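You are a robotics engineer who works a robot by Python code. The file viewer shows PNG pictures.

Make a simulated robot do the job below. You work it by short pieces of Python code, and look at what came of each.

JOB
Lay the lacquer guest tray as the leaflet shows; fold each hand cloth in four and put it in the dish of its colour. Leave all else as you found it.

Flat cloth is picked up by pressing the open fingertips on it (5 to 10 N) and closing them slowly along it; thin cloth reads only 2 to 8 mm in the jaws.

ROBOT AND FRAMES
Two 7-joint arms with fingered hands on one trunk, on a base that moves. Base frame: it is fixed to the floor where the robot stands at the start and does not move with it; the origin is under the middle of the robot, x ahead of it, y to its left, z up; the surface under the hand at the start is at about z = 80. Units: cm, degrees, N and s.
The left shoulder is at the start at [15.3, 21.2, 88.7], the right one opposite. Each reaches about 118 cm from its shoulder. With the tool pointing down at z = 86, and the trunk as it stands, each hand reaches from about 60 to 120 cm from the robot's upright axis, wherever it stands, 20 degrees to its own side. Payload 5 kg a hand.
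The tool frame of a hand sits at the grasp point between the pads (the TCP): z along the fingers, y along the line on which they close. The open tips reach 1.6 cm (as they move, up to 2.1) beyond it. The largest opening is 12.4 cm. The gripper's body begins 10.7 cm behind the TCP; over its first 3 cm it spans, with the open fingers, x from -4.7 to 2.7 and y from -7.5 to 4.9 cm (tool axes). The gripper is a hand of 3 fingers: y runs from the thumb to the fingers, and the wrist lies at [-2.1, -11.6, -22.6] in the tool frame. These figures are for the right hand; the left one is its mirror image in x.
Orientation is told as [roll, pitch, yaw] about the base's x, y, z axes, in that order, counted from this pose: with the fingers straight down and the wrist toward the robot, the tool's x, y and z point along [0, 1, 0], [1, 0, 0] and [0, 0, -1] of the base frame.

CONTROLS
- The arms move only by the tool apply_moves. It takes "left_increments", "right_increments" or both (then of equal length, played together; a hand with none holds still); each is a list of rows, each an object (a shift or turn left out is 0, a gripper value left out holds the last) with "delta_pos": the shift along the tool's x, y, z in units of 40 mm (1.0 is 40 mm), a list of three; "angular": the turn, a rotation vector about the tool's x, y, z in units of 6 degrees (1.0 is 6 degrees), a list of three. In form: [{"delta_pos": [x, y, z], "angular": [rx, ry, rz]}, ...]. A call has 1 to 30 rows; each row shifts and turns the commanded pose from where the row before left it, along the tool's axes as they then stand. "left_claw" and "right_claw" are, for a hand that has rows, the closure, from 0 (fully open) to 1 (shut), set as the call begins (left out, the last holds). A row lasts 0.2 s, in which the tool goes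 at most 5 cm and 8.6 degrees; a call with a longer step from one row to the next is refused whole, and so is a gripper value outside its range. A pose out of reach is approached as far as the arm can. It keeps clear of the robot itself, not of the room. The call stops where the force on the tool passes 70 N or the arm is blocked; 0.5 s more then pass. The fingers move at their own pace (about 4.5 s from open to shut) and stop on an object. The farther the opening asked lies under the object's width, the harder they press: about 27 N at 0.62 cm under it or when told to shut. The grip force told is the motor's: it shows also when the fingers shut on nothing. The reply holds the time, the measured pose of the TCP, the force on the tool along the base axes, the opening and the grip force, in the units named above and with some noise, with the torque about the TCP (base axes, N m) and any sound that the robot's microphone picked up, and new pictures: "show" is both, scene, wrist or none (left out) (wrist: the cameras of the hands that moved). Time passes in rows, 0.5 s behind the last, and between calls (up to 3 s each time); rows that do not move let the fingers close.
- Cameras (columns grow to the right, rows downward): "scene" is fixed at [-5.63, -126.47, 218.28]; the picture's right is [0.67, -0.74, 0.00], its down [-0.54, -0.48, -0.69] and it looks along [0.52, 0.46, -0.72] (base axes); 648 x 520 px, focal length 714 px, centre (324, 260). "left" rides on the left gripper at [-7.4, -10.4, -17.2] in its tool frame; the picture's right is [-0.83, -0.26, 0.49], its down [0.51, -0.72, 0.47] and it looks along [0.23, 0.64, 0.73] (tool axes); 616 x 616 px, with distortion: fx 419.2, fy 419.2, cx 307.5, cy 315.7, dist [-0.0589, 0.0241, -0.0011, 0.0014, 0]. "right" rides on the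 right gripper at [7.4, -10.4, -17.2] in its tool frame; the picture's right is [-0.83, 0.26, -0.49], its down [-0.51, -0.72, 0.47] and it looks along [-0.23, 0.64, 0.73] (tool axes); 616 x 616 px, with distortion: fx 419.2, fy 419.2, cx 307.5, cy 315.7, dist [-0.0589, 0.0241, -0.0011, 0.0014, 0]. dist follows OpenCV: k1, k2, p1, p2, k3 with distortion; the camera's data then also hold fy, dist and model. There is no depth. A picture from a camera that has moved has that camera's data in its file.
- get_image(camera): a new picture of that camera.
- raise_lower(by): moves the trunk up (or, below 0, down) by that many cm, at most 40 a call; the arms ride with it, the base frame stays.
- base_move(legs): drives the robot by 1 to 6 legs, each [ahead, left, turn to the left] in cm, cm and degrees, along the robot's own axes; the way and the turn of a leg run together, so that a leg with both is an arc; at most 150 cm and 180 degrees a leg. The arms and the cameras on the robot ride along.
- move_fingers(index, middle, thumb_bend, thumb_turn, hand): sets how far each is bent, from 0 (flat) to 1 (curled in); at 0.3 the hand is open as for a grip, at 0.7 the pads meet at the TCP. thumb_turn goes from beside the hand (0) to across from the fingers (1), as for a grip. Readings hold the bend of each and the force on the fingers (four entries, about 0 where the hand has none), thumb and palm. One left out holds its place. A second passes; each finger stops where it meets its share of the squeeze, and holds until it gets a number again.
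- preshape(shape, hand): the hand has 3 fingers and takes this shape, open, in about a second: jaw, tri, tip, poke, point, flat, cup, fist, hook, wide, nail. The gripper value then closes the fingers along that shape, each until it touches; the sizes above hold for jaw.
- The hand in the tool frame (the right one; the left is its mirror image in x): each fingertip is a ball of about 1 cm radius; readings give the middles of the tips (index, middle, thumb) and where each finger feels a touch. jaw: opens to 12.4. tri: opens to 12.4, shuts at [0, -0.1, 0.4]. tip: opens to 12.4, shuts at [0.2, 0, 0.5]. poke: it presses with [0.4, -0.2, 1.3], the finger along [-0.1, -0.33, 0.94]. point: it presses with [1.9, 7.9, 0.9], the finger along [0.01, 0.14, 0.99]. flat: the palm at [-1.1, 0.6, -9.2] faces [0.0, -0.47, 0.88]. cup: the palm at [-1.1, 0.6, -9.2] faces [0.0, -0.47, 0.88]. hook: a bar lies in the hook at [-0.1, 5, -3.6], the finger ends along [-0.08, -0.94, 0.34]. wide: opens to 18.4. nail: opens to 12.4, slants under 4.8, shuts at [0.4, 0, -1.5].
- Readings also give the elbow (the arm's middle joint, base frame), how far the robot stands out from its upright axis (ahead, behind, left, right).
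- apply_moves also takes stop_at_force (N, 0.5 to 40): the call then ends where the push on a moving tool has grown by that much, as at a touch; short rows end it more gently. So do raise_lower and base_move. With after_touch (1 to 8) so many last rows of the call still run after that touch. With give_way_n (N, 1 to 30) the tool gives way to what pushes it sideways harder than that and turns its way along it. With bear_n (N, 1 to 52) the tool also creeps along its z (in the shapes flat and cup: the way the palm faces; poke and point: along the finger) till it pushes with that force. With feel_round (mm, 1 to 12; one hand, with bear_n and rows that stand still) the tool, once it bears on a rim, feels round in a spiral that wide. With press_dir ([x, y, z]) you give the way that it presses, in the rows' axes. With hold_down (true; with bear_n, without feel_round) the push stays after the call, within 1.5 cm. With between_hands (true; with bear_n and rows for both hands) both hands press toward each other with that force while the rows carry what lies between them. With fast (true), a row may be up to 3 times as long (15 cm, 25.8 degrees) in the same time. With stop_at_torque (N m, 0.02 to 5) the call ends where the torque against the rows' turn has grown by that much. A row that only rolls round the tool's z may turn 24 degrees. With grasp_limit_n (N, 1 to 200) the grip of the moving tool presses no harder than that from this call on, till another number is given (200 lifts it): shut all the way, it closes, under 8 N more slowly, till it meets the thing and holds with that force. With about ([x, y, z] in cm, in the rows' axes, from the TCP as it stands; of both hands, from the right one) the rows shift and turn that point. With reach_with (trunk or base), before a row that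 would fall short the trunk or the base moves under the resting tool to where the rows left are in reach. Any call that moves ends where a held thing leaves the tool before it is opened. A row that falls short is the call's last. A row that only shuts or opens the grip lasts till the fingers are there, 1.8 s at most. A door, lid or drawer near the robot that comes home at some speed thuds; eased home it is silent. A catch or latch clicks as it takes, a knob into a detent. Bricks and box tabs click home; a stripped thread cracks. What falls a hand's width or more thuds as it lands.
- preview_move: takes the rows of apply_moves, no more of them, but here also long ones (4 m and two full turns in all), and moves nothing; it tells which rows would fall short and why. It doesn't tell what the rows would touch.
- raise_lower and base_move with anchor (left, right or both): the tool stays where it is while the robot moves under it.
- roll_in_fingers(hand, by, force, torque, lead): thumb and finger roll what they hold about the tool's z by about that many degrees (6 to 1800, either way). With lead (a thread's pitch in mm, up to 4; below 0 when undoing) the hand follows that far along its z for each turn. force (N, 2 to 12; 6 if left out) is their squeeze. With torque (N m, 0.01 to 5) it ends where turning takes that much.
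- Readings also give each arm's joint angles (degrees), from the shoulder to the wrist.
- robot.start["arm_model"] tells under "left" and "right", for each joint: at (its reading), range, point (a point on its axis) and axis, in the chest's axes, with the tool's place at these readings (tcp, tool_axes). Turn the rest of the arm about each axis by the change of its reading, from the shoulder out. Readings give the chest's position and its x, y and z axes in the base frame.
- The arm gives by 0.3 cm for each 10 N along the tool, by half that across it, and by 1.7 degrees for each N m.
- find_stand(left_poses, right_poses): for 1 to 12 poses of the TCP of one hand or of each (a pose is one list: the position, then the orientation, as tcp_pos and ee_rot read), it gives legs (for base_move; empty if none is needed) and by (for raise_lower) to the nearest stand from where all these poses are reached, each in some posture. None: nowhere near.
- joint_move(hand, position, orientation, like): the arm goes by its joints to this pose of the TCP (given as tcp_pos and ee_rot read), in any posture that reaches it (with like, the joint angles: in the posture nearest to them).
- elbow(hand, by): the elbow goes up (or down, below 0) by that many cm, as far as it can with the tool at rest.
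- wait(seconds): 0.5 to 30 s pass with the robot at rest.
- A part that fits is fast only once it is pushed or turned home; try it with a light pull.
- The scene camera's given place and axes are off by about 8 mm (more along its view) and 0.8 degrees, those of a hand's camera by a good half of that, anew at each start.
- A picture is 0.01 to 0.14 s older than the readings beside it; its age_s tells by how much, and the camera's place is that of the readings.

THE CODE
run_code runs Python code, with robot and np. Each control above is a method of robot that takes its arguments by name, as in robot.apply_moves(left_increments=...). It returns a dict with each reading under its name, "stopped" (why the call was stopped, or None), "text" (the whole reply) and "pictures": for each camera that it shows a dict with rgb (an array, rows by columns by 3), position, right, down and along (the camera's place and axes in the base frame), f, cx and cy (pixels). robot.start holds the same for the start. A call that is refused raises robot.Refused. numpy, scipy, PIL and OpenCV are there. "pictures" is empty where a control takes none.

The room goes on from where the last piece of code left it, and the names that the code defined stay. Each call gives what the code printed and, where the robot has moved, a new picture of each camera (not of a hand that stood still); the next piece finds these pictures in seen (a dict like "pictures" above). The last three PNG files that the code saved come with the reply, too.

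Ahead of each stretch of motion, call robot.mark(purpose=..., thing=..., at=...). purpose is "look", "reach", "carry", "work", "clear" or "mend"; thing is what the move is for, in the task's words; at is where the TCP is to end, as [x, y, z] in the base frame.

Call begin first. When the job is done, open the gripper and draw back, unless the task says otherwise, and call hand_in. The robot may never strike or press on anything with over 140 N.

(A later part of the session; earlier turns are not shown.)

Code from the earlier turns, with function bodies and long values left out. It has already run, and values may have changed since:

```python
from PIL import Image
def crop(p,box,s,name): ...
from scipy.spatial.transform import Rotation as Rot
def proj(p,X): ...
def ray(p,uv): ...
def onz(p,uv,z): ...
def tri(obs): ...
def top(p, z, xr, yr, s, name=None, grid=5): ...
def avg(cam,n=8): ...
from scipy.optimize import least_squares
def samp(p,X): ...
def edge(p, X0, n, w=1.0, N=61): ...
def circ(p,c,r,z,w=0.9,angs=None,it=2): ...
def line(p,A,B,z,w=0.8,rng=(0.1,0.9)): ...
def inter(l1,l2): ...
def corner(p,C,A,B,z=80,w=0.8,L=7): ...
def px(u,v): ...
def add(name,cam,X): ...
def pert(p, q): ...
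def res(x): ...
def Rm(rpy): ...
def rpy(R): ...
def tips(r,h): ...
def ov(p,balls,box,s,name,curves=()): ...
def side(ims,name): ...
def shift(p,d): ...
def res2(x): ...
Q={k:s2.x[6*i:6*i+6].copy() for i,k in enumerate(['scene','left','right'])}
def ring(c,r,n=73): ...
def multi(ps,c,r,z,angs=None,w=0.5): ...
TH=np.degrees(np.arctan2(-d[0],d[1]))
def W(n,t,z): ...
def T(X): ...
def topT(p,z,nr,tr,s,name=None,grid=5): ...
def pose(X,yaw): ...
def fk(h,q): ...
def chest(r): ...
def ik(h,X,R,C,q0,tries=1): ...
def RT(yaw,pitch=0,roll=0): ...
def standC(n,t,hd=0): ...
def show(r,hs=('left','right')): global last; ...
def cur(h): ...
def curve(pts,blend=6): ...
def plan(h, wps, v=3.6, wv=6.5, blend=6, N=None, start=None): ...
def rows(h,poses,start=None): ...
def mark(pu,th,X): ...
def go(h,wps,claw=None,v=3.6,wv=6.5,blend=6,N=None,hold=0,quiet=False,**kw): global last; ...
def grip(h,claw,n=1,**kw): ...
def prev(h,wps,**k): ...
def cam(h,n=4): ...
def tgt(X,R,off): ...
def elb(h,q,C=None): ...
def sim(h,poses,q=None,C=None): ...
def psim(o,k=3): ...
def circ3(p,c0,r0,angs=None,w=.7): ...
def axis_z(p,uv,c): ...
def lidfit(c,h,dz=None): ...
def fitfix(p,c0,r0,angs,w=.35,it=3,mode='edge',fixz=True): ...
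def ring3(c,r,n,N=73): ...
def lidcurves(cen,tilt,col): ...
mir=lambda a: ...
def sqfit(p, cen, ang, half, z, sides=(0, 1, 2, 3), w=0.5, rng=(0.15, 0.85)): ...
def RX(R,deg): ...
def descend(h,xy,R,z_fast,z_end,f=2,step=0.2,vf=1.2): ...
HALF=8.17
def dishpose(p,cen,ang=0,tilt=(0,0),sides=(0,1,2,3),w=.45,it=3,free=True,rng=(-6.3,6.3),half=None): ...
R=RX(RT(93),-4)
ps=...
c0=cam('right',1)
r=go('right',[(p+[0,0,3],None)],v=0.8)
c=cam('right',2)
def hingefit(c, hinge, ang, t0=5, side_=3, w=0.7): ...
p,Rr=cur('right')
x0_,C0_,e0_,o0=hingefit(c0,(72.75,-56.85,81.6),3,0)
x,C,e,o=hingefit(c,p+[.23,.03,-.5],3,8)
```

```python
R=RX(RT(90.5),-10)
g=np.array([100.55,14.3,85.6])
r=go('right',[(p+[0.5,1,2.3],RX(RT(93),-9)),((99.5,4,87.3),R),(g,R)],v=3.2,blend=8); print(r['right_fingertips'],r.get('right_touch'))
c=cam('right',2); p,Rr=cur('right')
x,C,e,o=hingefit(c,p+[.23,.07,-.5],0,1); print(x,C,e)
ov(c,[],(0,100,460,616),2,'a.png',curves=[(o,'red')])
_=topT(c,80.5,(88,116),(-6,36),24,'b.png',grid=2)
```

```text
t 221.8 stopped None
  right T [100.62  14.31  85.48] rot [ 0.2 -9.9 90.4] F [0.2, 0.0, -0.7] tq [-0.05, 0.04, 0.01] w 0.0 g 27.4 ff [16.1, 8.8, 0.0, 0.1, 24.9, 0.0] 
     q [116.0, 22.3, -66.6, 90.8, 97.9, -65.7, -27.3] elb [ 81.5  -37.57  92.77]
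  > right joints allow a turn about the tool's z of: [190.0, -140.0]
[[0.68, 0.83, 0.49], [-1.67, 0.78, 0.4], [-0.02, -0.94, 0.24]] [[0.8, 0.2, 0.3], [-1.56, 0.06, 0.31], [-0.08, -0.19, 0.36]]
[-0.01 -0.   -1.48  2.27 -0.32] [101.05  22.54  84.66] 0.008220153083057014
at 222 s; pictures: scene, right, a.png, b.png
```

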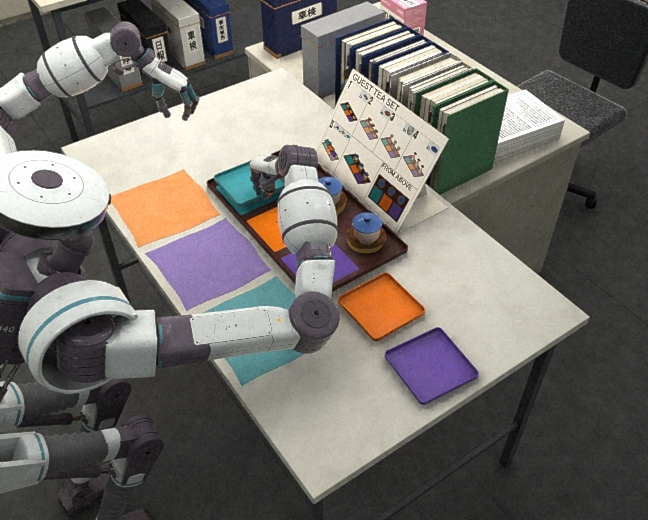

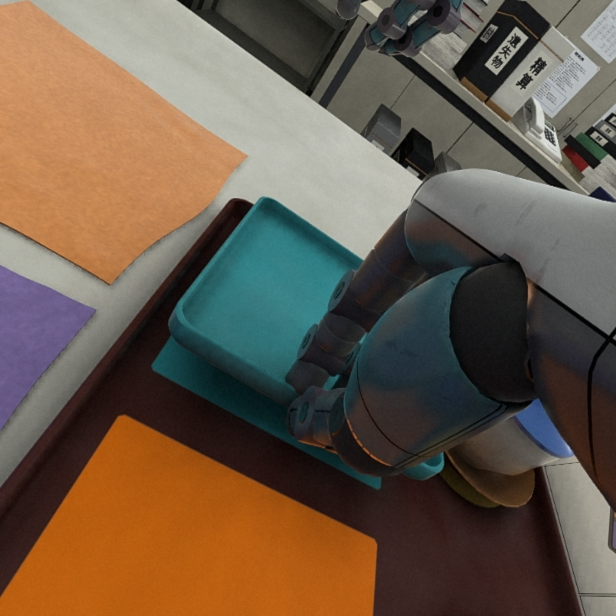

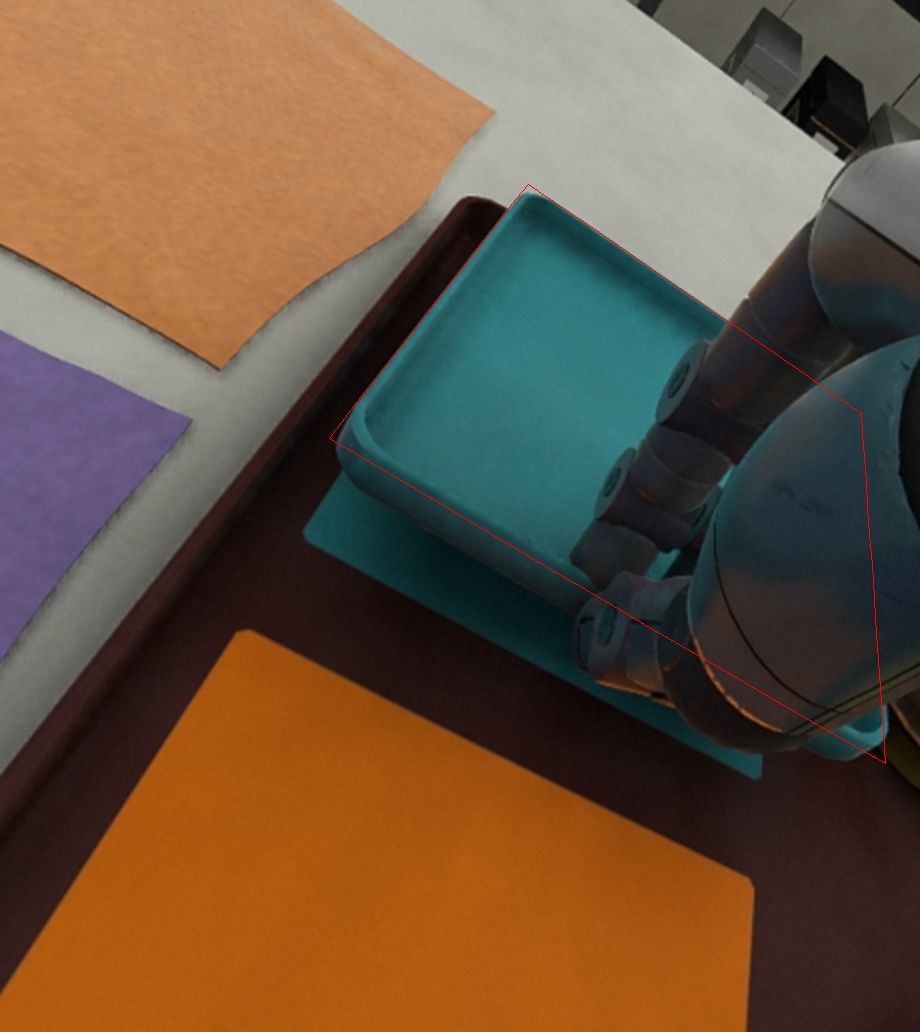

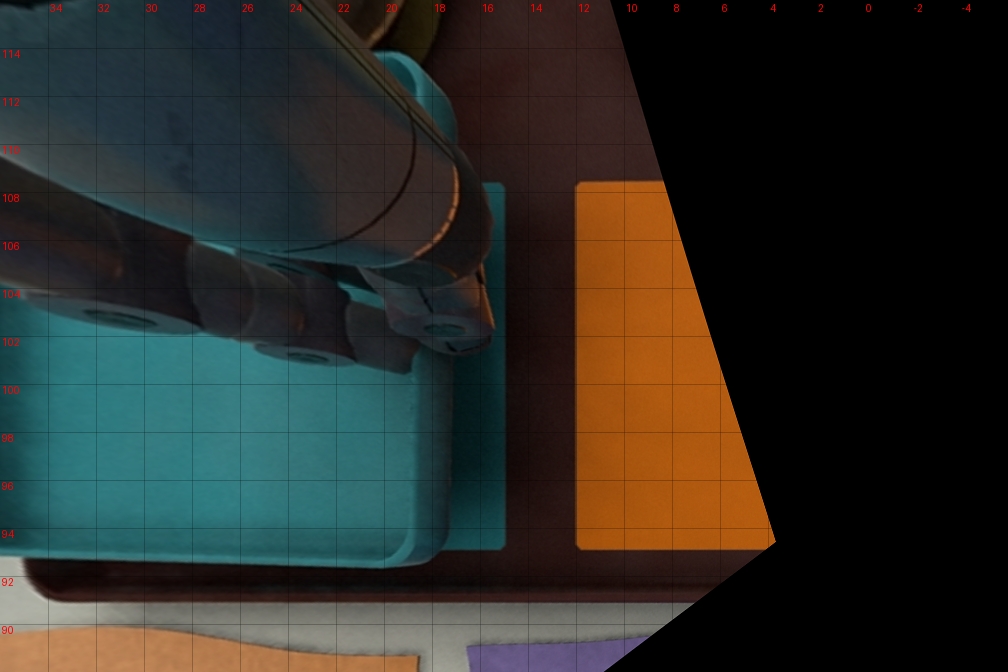

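```python
xy=np.array([100.52,14.45])
ps=[(np.r_[xy,z],RX(RT(91.9),t_)) for z,t_ in [(85.1,-10),(84.6,-10),(84.1,-9.5),(83.7,-8.5),(83.35,-7.5),(83.05,-6),(82.85,-5),(82.65,-4.5),(82.5,-4.5),(82.35,-4.5),(82.2,-4.5),(82.05,-4.5)]]
r=robot.apply_moves(right_increments=rows('right',ps),stop_at_force=3); show(r,('right',)); print(r['right_fingertips'],r.get('right_touch'))
c=cam('right',2); p,Rr=cur('right')
x,C,e,o=hingefit(c,p+[.23,.07,-.5],0,0); print(x,C,e)
_=topT(c,C[2],(88,116),(-6,36),24,'b.png',grid=2)
```

```text
t 224.4 stopped stopped in row 11 (right hand): the force on the tool changed by as much as was asked; the commanded pose now lies on the row's line, as far along as the tool got
  right T [100.46  14.46  82.57] rot [ 0.1 -4.8 91.8] F [0.5, -0.3, 0.5] tq [0.09, 0.11, 0.02] w 0.0 g 27.1 ff [18.5, 7.4, 0.0, 0.0, 23.1, 0.1] 
     q [116.5, 20.8, -69.6, 89.4, 96.3, -67.8, -27.8] elb [ 81.91 -36.32  93.2 ]
  > right joints allow a turn about the tool's z of: [190.0, -140.0]
  > stopped in row 11 (right hand): the force on the tool changed by as much as was asked; the commanded pose now lies on the row's line, as far along as the tool got
[[0.66, 0.77, 0.46], [-1.67, 0.71, 0.42], [-0.05, -1.01, 0.34]] [[0.66, 0.28, 0.65], [-1.62, -0.04, 0.31], [-0.27, -0.19, 0.43]]
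[ 0.06 -0.   -0.3  -0.03 -0.16] [100.79  22.7   82.07] 0.004872192958133681
at 224 s; pictures: scene, right, b.png
```

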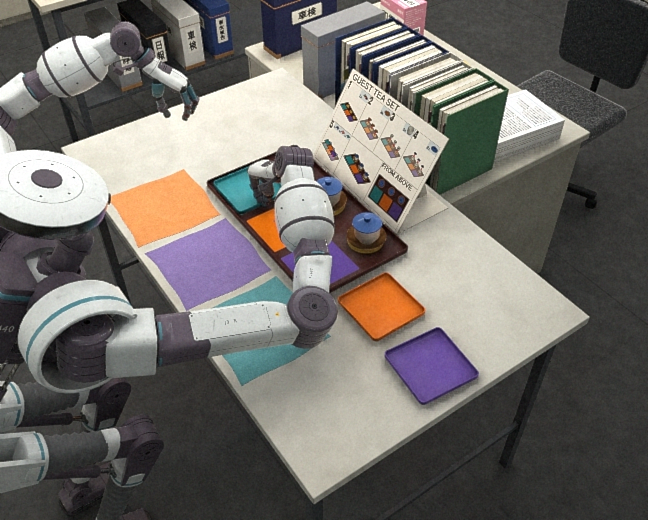

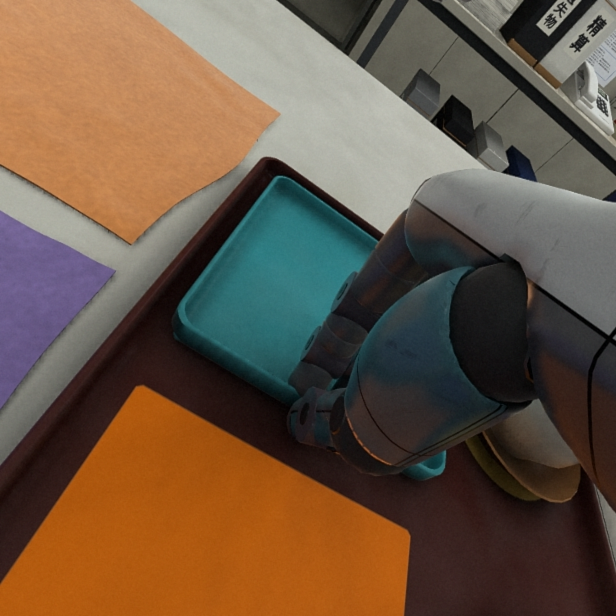

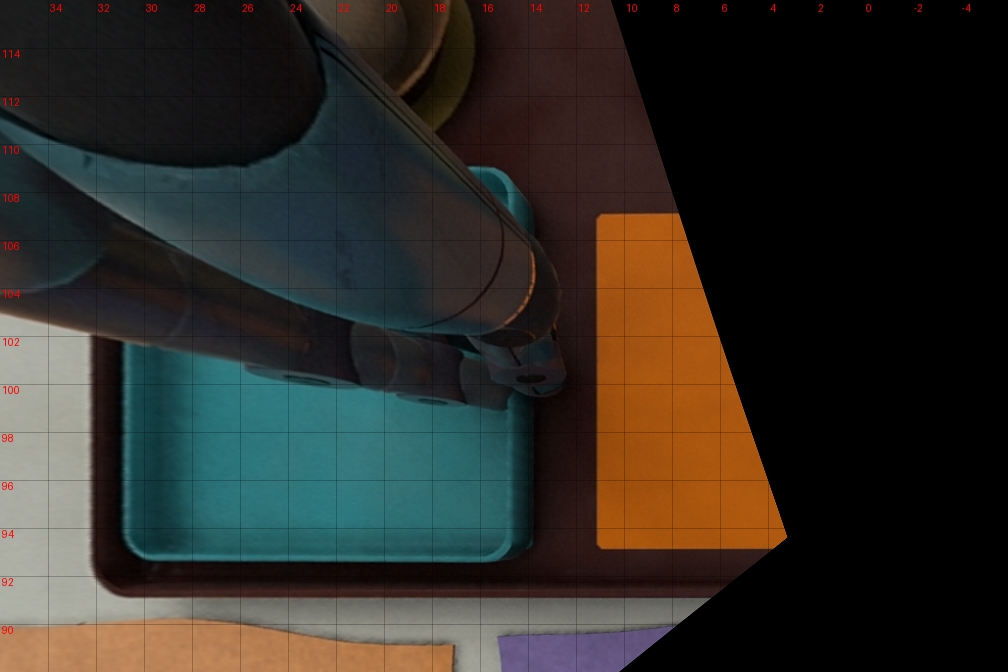

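```python
mark('clear','teal dish',(100.5,14.4,87))
r=grip('right',0.83)
p,_R=cur('right'); R=RX(RT(89.8),-4.5)
g=np.array([104.6,-43.85,82.1])
wp=[(p+[0,0,5.5],None),(g+[-1,2,5.5],R),(g+[0,0,2.4],R)]
psim(sim('right',plan('right',wp,blend=4)),6)
mark('reach','orange dish',g)
r=go('right',wp,blend=4)
c=cam('right',2); p,Rr=cur('right')
x,C,e,o=hingefit(c,(104.8,-43.85,81.65),0,0); print(x,C,e)
_=topT(c,81.65,(93,117),(-50,-22),30,'a.png',grid=2)
S2=pert(avg('scene',4),Q['scene']); print(sqfit(S2,(100.83,23.13),0,8.15,81.55,w=.6))
```

```text
t 226.3 stopped None
  right T [100.55  14.4   82.58] rot [ 0.  -4.7 91.9] F [0.3, -0.1, 0.1] tq [0.0, 0.05, 0.03] w 2.22 g 0.0 ff [0.0, 0.0, 0.1, 0.0, 0.0, 0.0] 
     q [116.5, 20.8, -69.6, 89.3, 96.2, -67.9, -27.9] elb [ 82.01 -36.3   93.21]
  > right joints allow a turn about the tool's z of: [190.0, -140.0]
   [100.55  14.4   83.76] [117.  21. -69.  89.  97. -69. -28.] 0.01 [ 82.08 -36.18  93.82]
   [101.5   -3.09  87.93] [117.  36. -63.  94. 105. -76. -36.] 0.0 [ 76.78 -48.3   95.06]
   [102.65 -24.26  87.75] [114.  52. -58.  90. 114. -84. -52.] 0.0 [ 68.3  -58.32  95.4 ]
   [104.37 -43.39  85.21] [112.  59. -56.  74. 117. -94. -71.] 0.0 [ 63.82 -61.93  95.96]
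   [104.6  -43.85  84.5 ] [112.  59. -57.  74. 116. -94. -72.] 0.01 [ 63.85 -61.88  95.76]
t 230.8 stopped None
  right T [104.6  -43.74  84.59] rot [ 0.  -4.3 89.9] F [0.1, -0.2, 0.2] tq [0.0, 0.02, 0.0] w 2.22 g 0.0 ff [0.1, 0.0, 0.1, 0.1, 0.0, 0.0] 
     q [111.5, 58.5, -56.2, 73.7, 116.0, -93.9, -71.9] elb [ 63.93 -61.77  95.81]
  > right joints allow a turn about the tool's z of: [240.0, -100.0]
[-0.39 -0.    0.02 -0.89  0.09] [104.41 -35.68  81.78] 0.0070847146361847635
{0: (8.61, 0.0), 1: (8.65, -0.0), 2: (8.07, -0.1), 3: (7.94, -0.5)}
at 231 s; pictures: scene, right, a.png
```

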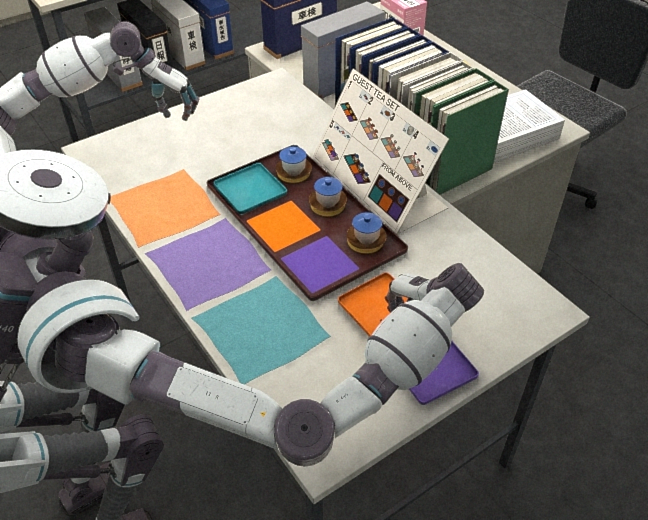

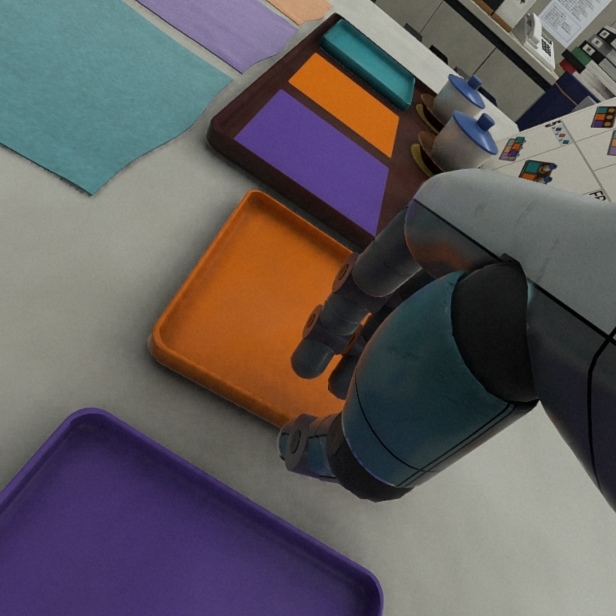

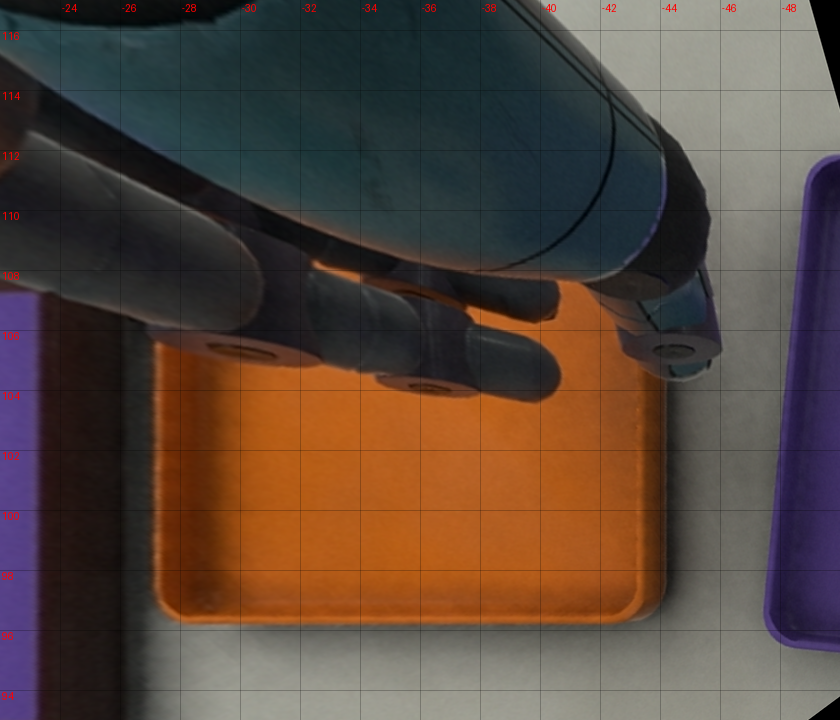

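```python
r=descend('right',(104.22,-43.6),R,82.6,81.5,f=3,step=0.15); print(r['right_fingertips'],r.get('right_touch'))
assert r['stopped'] and cur('right')[0][2]<82.45
r=grip('right',1.0); print(r['right_fingertips'],r.get('right_touch'))
ff=r['right_finger forces']; assert ff[4]>15 and ff[0]+ff[1]>15
p,_R=cur('right'); zpick=p[2]
mark('carry','orange dish',(100.5,-3.7,82.6))
R=RX(RT(91.5),-10); g=np.array([100.5,-3.75,85.8])
r=go('right',[(p+[0,0,5.3],RX(RT(90),-9)),(g+[0,-2,1.8],R),(g,R)],v=2.8,blend=3); print(r['right_fingertips'],r.get('right_touch'))
c=cam('right',2); p,Rr=cur('right')
x,C,e,o=hingefit(c,p+[.23,.07,-.5],0,1); print(x,C,e)
ov(c,[],(0,100,460,616),2,'a.png',curves=[(o,'red')])
_=topT(c,80.5,(88,116),(-24,18),24,'b.png',grid=2)
```

```text
t 233.4 stopped stopped in row 10 (right hand): the force on the tool changed by as much as was asked; the commanded pose now lies on the row's line, as far along as the tool got
  right T [104.21 -43.65  82.15] rot [-0.3 -4.6 89.9] F [0.5, 0.0, 0.5] tq [-0.04, 0.06, 0.04] w 2.24 g 0.1 ff [0.0, 0.0, 0.1, 0.0, 0.3, 0.0] 
     q [108.8, 59.2, -55.6, 74.9, 115.9, -92.0, -73.1] elb [ 63.13 -62.19  94.72]
  > right joints allow a turn about the tool's z of: [240.0, -100.0]
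  > stopped in row 10 (right hand): the force on the tool changed by as much as was asked; the commanded pose now lies on the row's line, as far along as the tool got
[[0.79, 2.05, 0.52], [-1.53, 2.0, 0.48], [-0.05, -2.08, 0.27]] None
t 235.2 stopped None
  right T [104.19 -43.67  82.16] rot [-0.3 -4.7 89.9] F [0.1, 0.1, 0.8] tq [-0.01, 0.03, 0.05] w 0.02 g 27.0 ff [18.7, 12.0, 0.0, 0.1, 26.0, 0.0] 
     q [108.8, 59.2, -55.6, 74.9, 116.0, -92.0, -73.1] elb [ 63.13 -62.19  94.72]
  > right joints allow a turn about the tool's z of: [240.0, -100.0]
[[0.41, 0.78, 0.39], [-1.5, 0.68, 0.42], [-0.11, -1.05, 0.29]] [[0.49, 0.14, 0.53], [-1.3, 0.19, 0.58], [-0.17, -0.19, 0.31]]
t 239.3 stopped None
  right T [100.59  -3.62  85.73] rot [ 0.5 -9.9 91.3] F [0.3, -0.1, -0.7] tq [-0.05, 0.05, 0.03] w 0.0 g 26.9 ff [15.6, 10.3, 0.0, 0.0, 25.9, 0.0] 
     q [112.2, 38.9, -61.1, 96.4, 107.2, -71.7, -38.4] elb [ 74.96 -50.14  92.39]
  > right joints allow a turn about the tool's z of: [220.0, -140.0]
[[0.98, 0.81, 0.55], [-1.41, 0.82, 0.46], [0.11, -0.93, 0.32]] [[1.05, 0.13, 0.3], [-1.34, 0.14, 0.4], [0.07, -0.26, 0.52]]
[-0.13 -0.    1.51  3.3   1.25] [100.48   4.6   84.76] 0.007652511409580676
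at 239 s; pictures: scene, right, a.png, b.png
```

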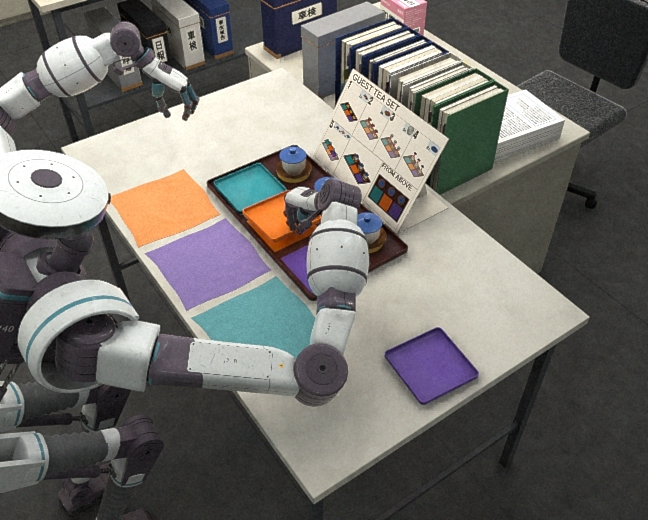

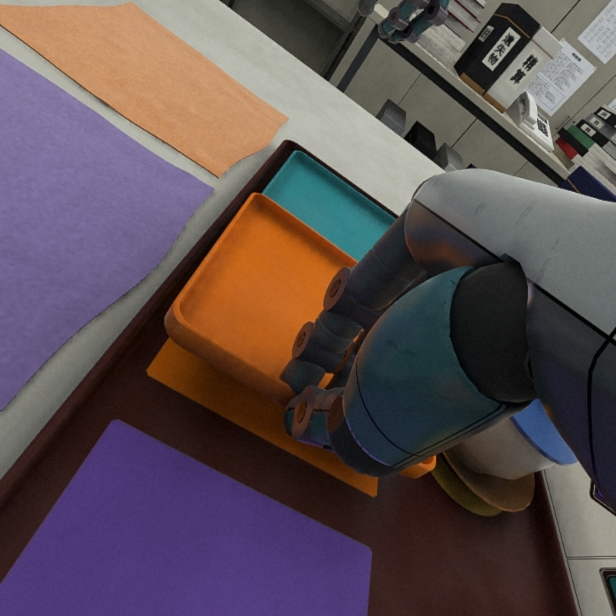

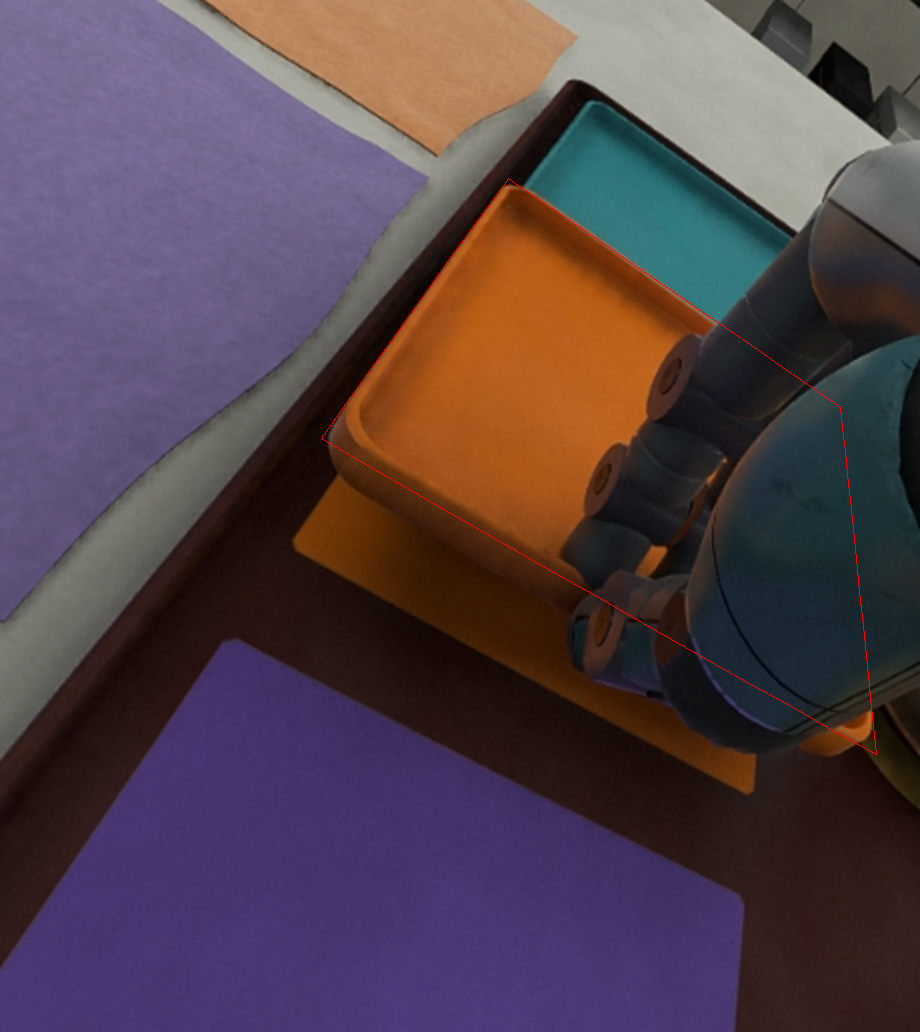

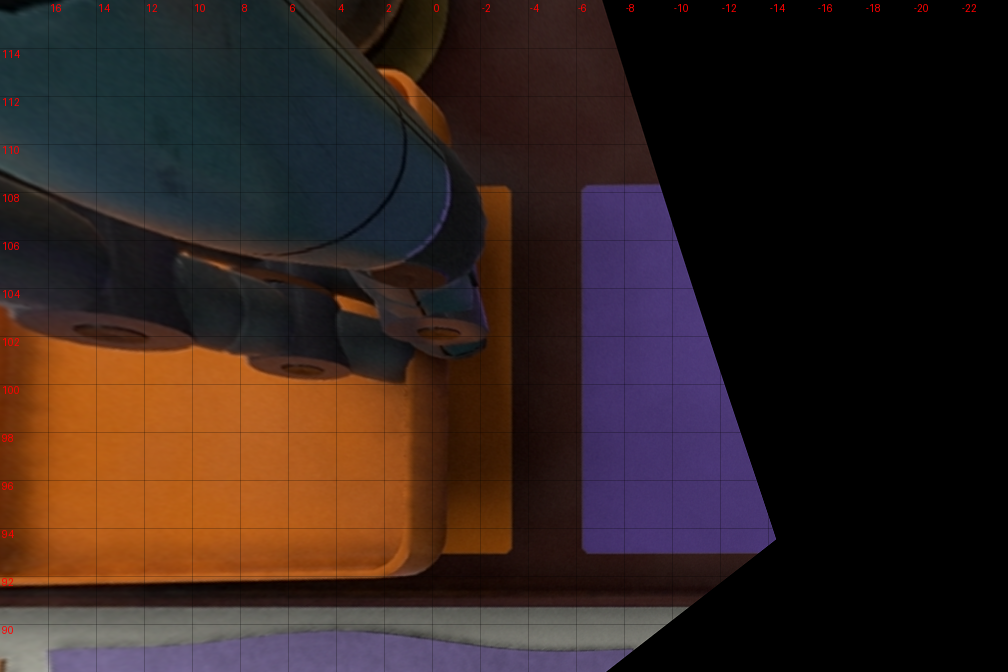

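```python
xy=np.array([100.55,-3.62])
ps=[(np.r_[xy,z],RX(RT(89.8),t_)) for z,t_ in [(85.25,-10),(84.7,-10),(84.2,-9.5),(83.75,-8.5),(83.35,-7.5),(83.05,-6),(82.85,-5),(82.65,-4.5),(82.5,-4.5),(82.35,-4.5),(82.2,-4.5),(82.05,-4.5)]]
r=robot.apply_moves(right_increments=rows('right',ps),stop_at_force=3); show(r,('right',))
c=cam('right',2); p,Rr=cur('right')
x,C,e,o=hingefit(c,p+[.2,.07,-.5],0,0); print(x,C,e)
assert r['stopped'] and p[2]<82.85 and abs(x[3])<1.5
mark('clear','orange dish',(100.5,-3.6,87))
r=grip('right',0.83)
p,_R=cur('right'); R=RX(RT(84.4),3)
g=np.array([103.5,-48.4,82.2])
wp=[(p+[0,0,5.5],None),(g+[-.5,2,5.3],R),(g+[0,0,2.3],R)]
psim(sim('right',plan('right',wp,blend=4)),6)
mark('reach','purple dish',g)
r=go('right',wp,blend=4)
c=cam('right',2); p,Rr=cur('right')
_=topT(c,81.65,(92,116),(-66,-40),30,'a.png',grid=2)
```

```text
t 242.1 stopped stopped in row 11 (right hand): the force on the tool changed by as much as was asked; the commanded pose now lies on the row's line, as far along as the tool got
  right T [100.61  -3.7   82.6 ] rot [-0.2 -4.6 89.6] F [0.3, -0.2, 0.7] tq [0.02, 0.02, 0.02] w 0.0 g 27.0 ff [16.5, 10.4, 0.2, 0.0, 25.4, 0.0] 
     q [112.8, 38.7, -64.6, 97.5, 102.2, -71.5, -35.3] elb [ 75.1  -49.86  92.6 ]
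  > right joints allow a turn about the tool's z of: [190.0, -140.0]
  > stopped in row 11 (right hand): the force on the tool changed by as much as was asked; the commanded pose now lies on the row's line, as far along as the tool got
[-0.15 -0.   -2.36 -0.03 -0.41] [101.     4.54  82.1 ] 0.005924105520346501
t 243.5 stopped None
  right T [100.61  -3.7   82.59] rot [-0.2 -4.5 89.6] F [0.3, -0.1, 0.2] tq [-0.02, 0.03, 0.02] w 2.26 g 0.0 ff [0.1, 0.1, 0.0, 0.1, 0.0, 0.0] 
     q [112.8, 38.7, -64.6, 97.6, 102.1, -71.5, -35.3] elb [ 75.2  -49.84  92.61]
  > right joints allow a turn about the tool's z of: [190.0, -140.0]
   [100.61  -3.7   83.78] [114.  39. -64.  97. 103. -72. -35.] 0.01 [ 75.36 -49.78  93.13]
   [101.6  -21.38  87.85] [115.  51. -60.  95. 110. -82. -45.] 0.0 [ 68.89 -57.88  96.06]
   [102.8  -42.72  87.55] [115.  61. -59.  82. 112. -92. -61.] 0.0 [ 62.61 -62.97  97.79]
   [103.5 -48.4  84.5] [114.  62. -59.  76. 111. -93. -69.] 0.01 [ 61.76 -63.44  97.27]
t 247.1 stopped None
  right T [103.59 -48.4   84.4 ] rot [ 0.   2.6 84.5] F [0.4, 0.1, -0.1] tq [-0.01, 0.08, 0.03] w 2.3 g 0.0 ff [0.0, 0.0, 0.0, 0.0, 0.0, 0.0] 
     q [113.0, 61.8, -58.0, 75.4, 110.8, -93.5, -68.8] elb [ 61.86 -63.35  96.9 ]
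  > right joints allow a turn about the tool's z of: [240.0, -100.0]
at 247 s; pictures: scene, right, a.png
```

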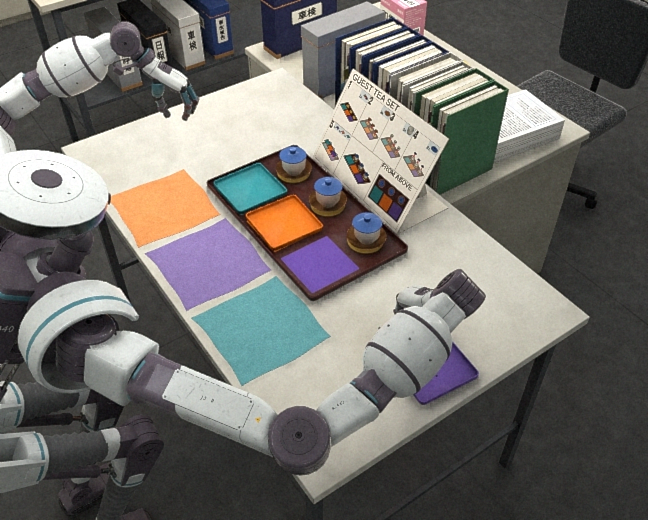

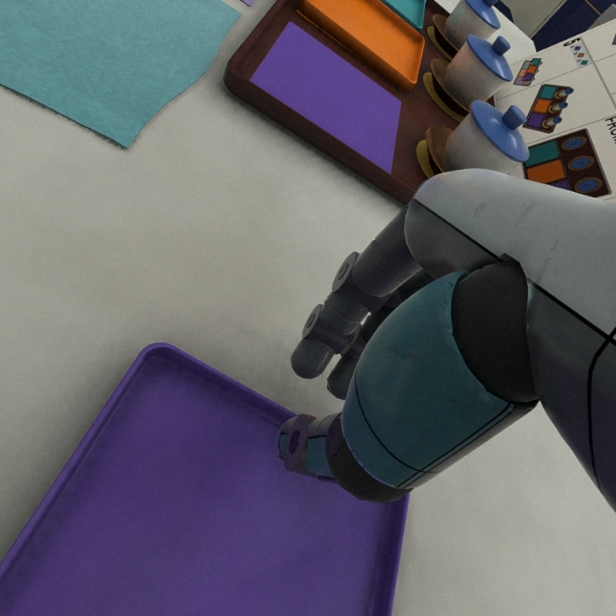

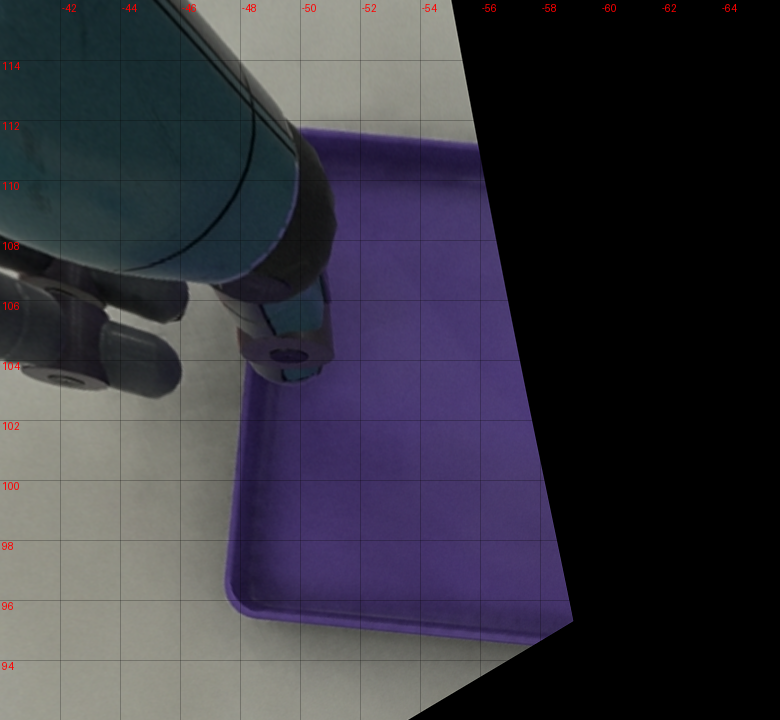

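```python
r=descend('right',(103.47,-48.4),R,82.65,81.5,f=3,step=0.15); print(r['right_fingertips'],r.get('right_touch'))
assert r['stopped'] and cur('right')[0][2]<82.5
r=grip('right',1.0); print(r['right_fingertips'],r.get('right_touch'))
ff=r['right_finger forces']; assert ff[4]>15 and ff[0]+ff[1]>15
p,_R=cur('right'); zpick=p[2]
c0=cam('right',1)
mark('carry','purple dish',(100.4,-6.2,82.7))
r=go('right',[(p+[0,0,3],None)],v=0.8); print(r['right_fingertips'],r.get('right_touch'))
c=cam('right',2)
side([ov(c0,[],(0,280,460,616),1.4,None),ov(c,[],(0,280,460,616),1.4,None)],'a.png')
crop(pert(avg('scene',2),Q['scene']),(370,270,500,420),6,'b.png')
```

```text
t 249.4 stopped stopped in row 9 (right hand): the force on the tool changed by as much as was asked; the commanded pose now lies on the row's line, as far along as the tool got
  right T [103.45 -48.37  82.2 ] rot [ 0.2  3.1 84.5] F [0.3, -0.3, 0.4] tq [0.0, 0.05, 0.02] w 2.3 g 0.0 ff [0.0, 0.1, 0.0, 0.0, 0.3, 0.0] 
     q [111.9, 62.3, -59.5, 76.0, 110.8, -91.7, -69.6] elb [ 61.5  -63.54  96.51]
  > right joints allow a turn about the tool's z of: [230.0, -100.0]
  > stopped in row 9 (right hand): the force on the tool changed by as much as was asked; the commanded pose now lies on the row's line, as far along as the tool got
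[[0.76, 1.97, 0.45], [-1.44, 2.03, 0.52], [0.05, -2.18, 0.29]] None
t 251.2 stopped None
  right T [103.46 -48.36  82.25] rot [ 0.1  3.2 84.5] F [0.6, 0.0, 1.9] tq [-0.05, -0.01, -0.04] w 0.0 g 26.9 ff [18.6, 9.7, 0.0, 0.2, 32.0, 0.0] 
     q [112.0, 62.3, -59.4, 76.1, 110.7, -91.6, -69.6] elb [ 61.5  -63.54  96.51]
  > right joints allow a turn about the tool's z of: [230.0, -100.0]
[[1.42, 0.57, 0.5], [-1.61, 0.71, 0.53], [0.22, -1.01, 0.4]] [[1.42, -0.03, 0.51], [-1.56, -0.02, 0.57], [0.28, -0.52, 0.52]]
t 252.8 stopped None
  right T [103.45 -48.41  85.18] rot [ 0.2  3.  84.5] F [0.4, -0.2, -0.6] tq [0.06, 0.02, 0.0] w 0.0 g 27.3 ff [16.3, 9.5, 0.1, 0.0, 25.9, 0.1] 
     q [113.8, 61.9, -58.3, 75.6, 110.8, -94.2, -68.2] elb [ 61.96 -63.32  97.31]
  > right joints allow a turn about the tool's z of: [240.0, -100.0]
[[1.19, 0.35, 0.39], [-1.61, 0.71, 0.53], [0.01, -1.17, 0.32]] [[1.22, -0.24, 0.46], [-1.61, 0.09, 0.54], [0.05, -0.46, 0.4]]
at 253 s; pictures: scene, right, a.png, b.png
```

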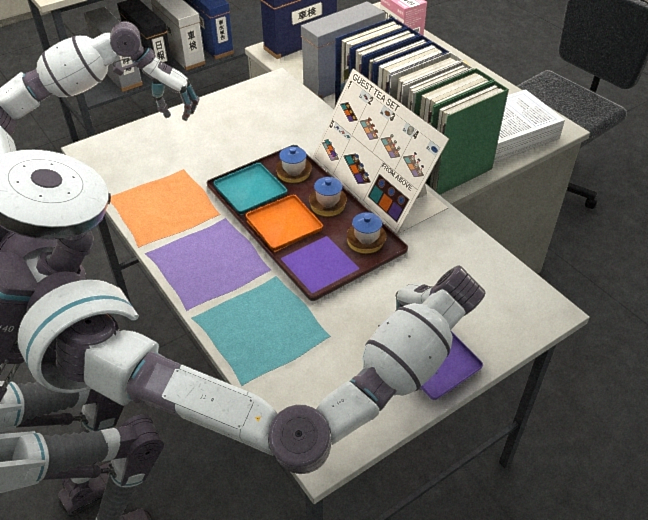

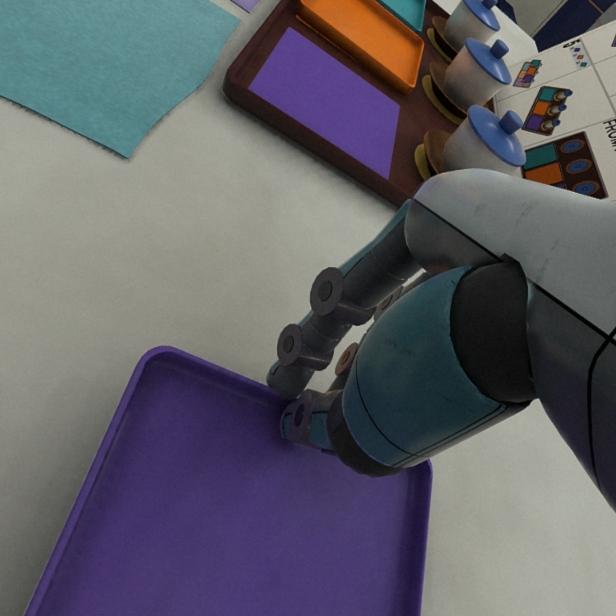

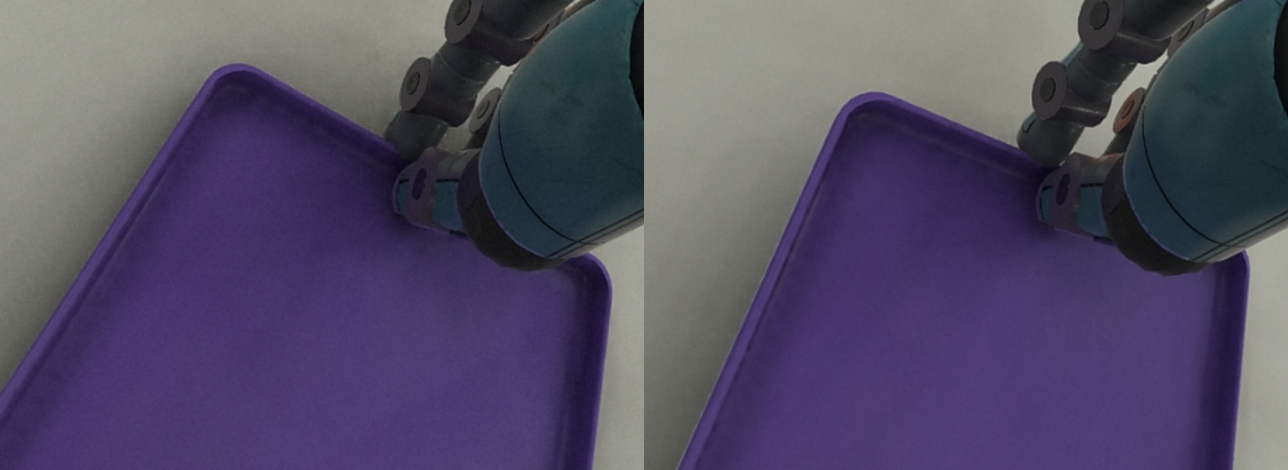

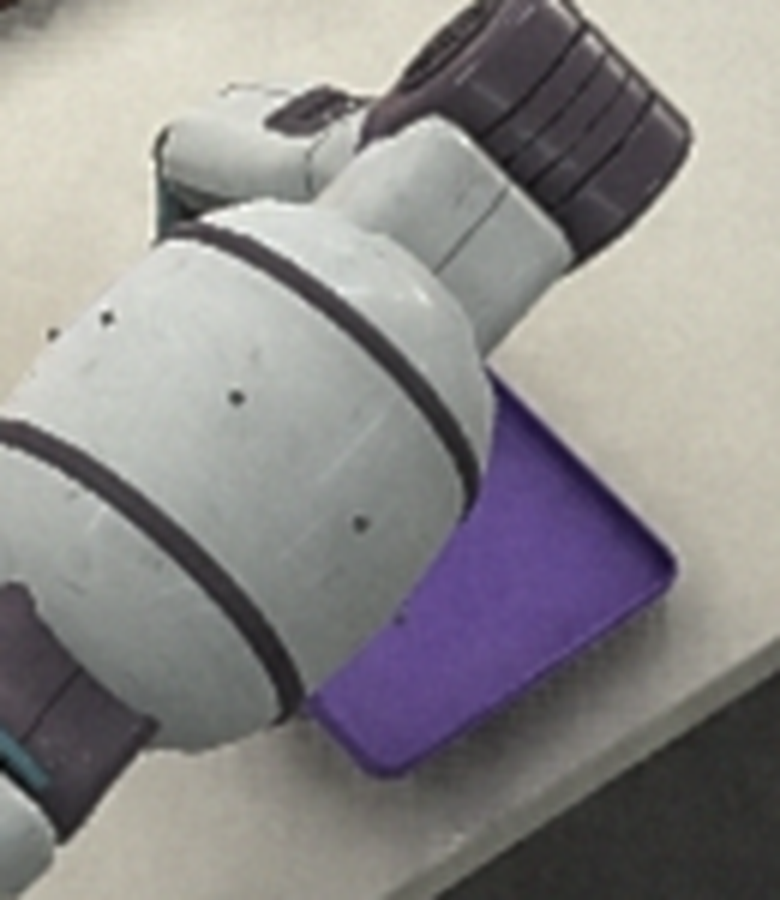

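```python
p,Rr=cur('right')
print(dishpose(c0,(102.9,-56.4,81.65),-5,sides=(0,1,2),w=.6,rng=(-6.5,6.5))[:2])
best=None
for a0 in (-2,1,3):
  for t0 in (0,-5):
    try: q,e,out=dishpose(c,(103.8,-56.6,84.6+t0*0.14),a0,tilt=(0,t0),sides=(0,1,2),w=.7,it=4); print(q,e)
    except Exception as ex: continue
    if best is None or e<best[1]: best=(q,e,out)
ov(c,[],(0,280,460,616),2,'a.png',curves=[(best[2],'red')])
```

```text
(array([103.05, -56.16,  81.44,  -5.2 ,  -0.11,   0.23]), np.float64(0.008167182765528302))
[103.81 -57.06  84.67   3.26   8.71  -5.59] 0.011079377254079148
[103.76 -57.46  85.3    3.58  12.2   -5.54] 0.013719877440134809
[103.81 -57.13  84.78   3.48   9.43  -5.75] 0.017973331598162227
[103.82 -57.1   84.73   3.49   9.16  -5.75] 0.016130947281695594
[103.83 -56.98  84.55   3.41   8.18  -5.97] 0.013877760671228145
[103.81 -57.15  84.79   3.41   9.53  -5.74] 0.0070690302562628204
at 253 s; pictures: a.png
```

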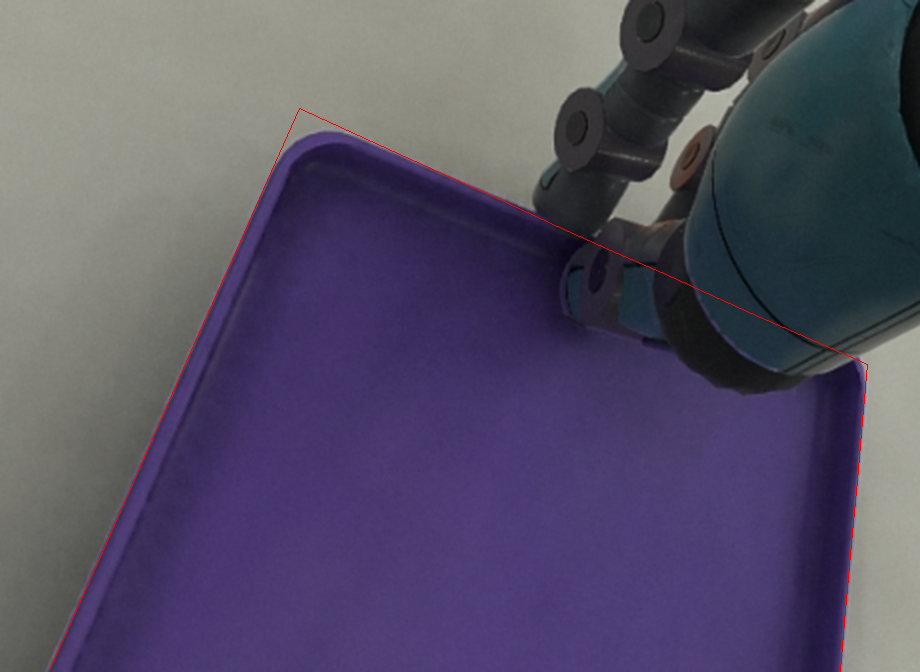

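```python
def dishjoint(views,q,hinge,it=4):
    q=np.array(q,float)
    def frame(q):
        Rz=Rot.from_euler('z',TH+q[3],degrees=True); Rt=Rot.from_rotvec(np.radians(W(-q[5],q[4],0)))
        return W(*q[:3]),(Rt*Rz).as_matrix()
    for i in range(it):
        C,M=frame(q); dat=[]
        for p,sides,wt in views:
            U=[];K=[]
            for k,rg in sides:
                a=np.radians(90*k); n=M@[np.cos(a),np.sin(a),0]; d=M@[-np.sin(a),np.cos(a),0]
                for s_ in np.linspace(*rg,20):
                    e=edge(p,C+HALF*n+s_*d,n,.8 if i<2 else .45)
                    if e is not None: U.append(proj(p,e)[0]);K.append(k)
            if U: dat.append((p,ray(p,np.array(U)),np.array(K),wt))
        def f(x):
            C,M=frame(x); o=[]
            for p,D,K,wt in dat:
                t=((C-p['position'])@M[:,2])/(D@M[:,2]); L=(p['position']+D*t[:,None]-C)@M
                o.append(wt*(L[:,0]*np.cos(K*np.pi/2)+L[:,1]*np.sin(K*np.pi/2)-HALF))
            return np.concatenate(o)
        def g(x):
            C,M=frame(x); L=(W(*hinge)-C)@M; r_=f(x)
            return np.r_[np.sign(r_)*0.05*np.sqrt(np.log1p((r_/0.05)**2)),2*L[2]]
        s=least_squares(g,q); q=s.x
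    C,M=frame(q); out=np.array([C+M@[a*HALF,b*HALF,0] for a,b in[(1,1),(-1,1),(-1,-1),(1,-1),(1,1)]])
    return q,np.median(np.abs(f(q))),np.concatenate([np.linspace(out[i],out[i+1],12) for i in range(4)])
S2=shift(pert(avg('scene',2),Q['scene']),-W(0.35,0.5,-0.45))
hg=p+T(Rr@np.array([-0.2,-0.1,0.6]))
q,e,out=dishjoint([(c,[(0,(-1,6.5)),(1,(2,6.5)),(2,(-6.5,3))],1),(S2,[(0,(-6.5,3))],.5)],(103.9,-56.6,84.0,2,4,-5),hg); print(q,e,hg)
side([ov(c,[],(0,280,460,616),1.6,None,curves=[(out,'red')]),ov(S2,[],(400,320,500,420),5.4,None,curves=[(out,'red')])],'a.png')
```

```text
[103.85 -56.46  83.82   2.95   3.21  -5.45] 0.006806418387578006 [103.63 -48.56  84.59]
at 253 s; pictures: a.png
```

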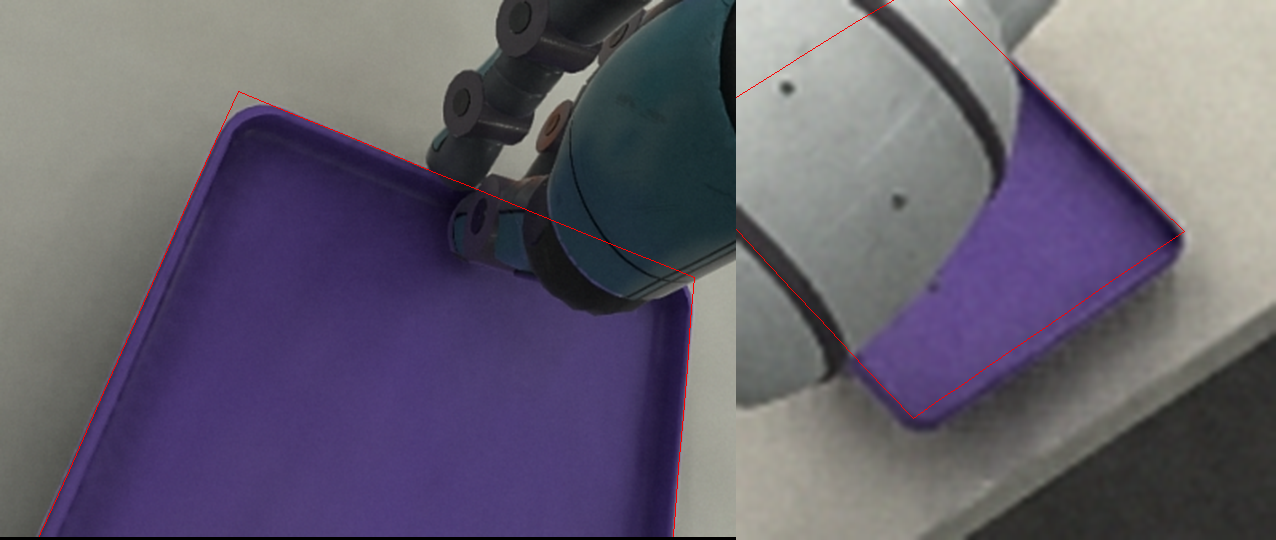

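```python
R=RX(RT(82),8); g=np.array([100.4,-5.95,85.9])
r=go('right',[(p+[0,0.5,2.3],RX(RT(84),7)),(g+[0,-2,1.6],R),(g,R)],v=2.8,blend=3); print(r['right_fingertips'],r.get('right_touch'))
c=cam('right',2); p,Rr=cur('right')
S2=shift(pert(avg('scene',2),Q['scene']),-W(0.2,0.5,-0.45))
hg=p+T(Rr@np.array([-0.2,-0.1,0.6]))
q,e,out=dishjoint([(c,[(0,(-1,6.5)),(1,(2,6.5)),(2,(-6.5,3))],1)],(100.5,-14.1,85.2,0,3,-1),hg,it=5); print(q,e,hg)
side([ov(c,[],(0,100,460,616),1.6,None,curves=[(out,'red')]),ov(S2,[],(260,210,380,320),5.4,None,curves=[(out,'red')])],'a.png')
side([Image.fromarray(topT(c,80.5,(88,116),(-16,8),24)),Image.fromarray(topT(c,82.1,(88,116),(-16,8),24))],'b.png')
```

```text
t 256.8 stopped None
  right T [100.43  -5.97  85.71] rot [-0.1  8.1 82.1] F [0.1, 0.0, -0.2] tq [0.02, 0.03, 0.02] w 0.0 g 26.6 ff [17.9, 7.1, 0.0, 0.0, 24.2, 0.1] 
     q [118.4, 37.0, -65.8, 98.5, 94.5, -81.7, -22.0] elb [ 76.73 -48.64  96.02]
  > right joints allow a turn about the tool's z of: [200.0, -150.0]
[[0.49, 0.55, 0.42], [-1.63, 0.51, 0.34], [0.1, -1.17, 0.4]] [[0.6, 0.02, 0.61], [-1.52, -0.13, 0.49], [-0.01, -0.43, 0.45]]
[ 98.81 -13.87  84.63 -13.73  -4.21  -2.75] 0.006266881589848339 [100.6   -6.18  85.13]
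at 257 s; pictures: scene, right, a.png, b.png
```

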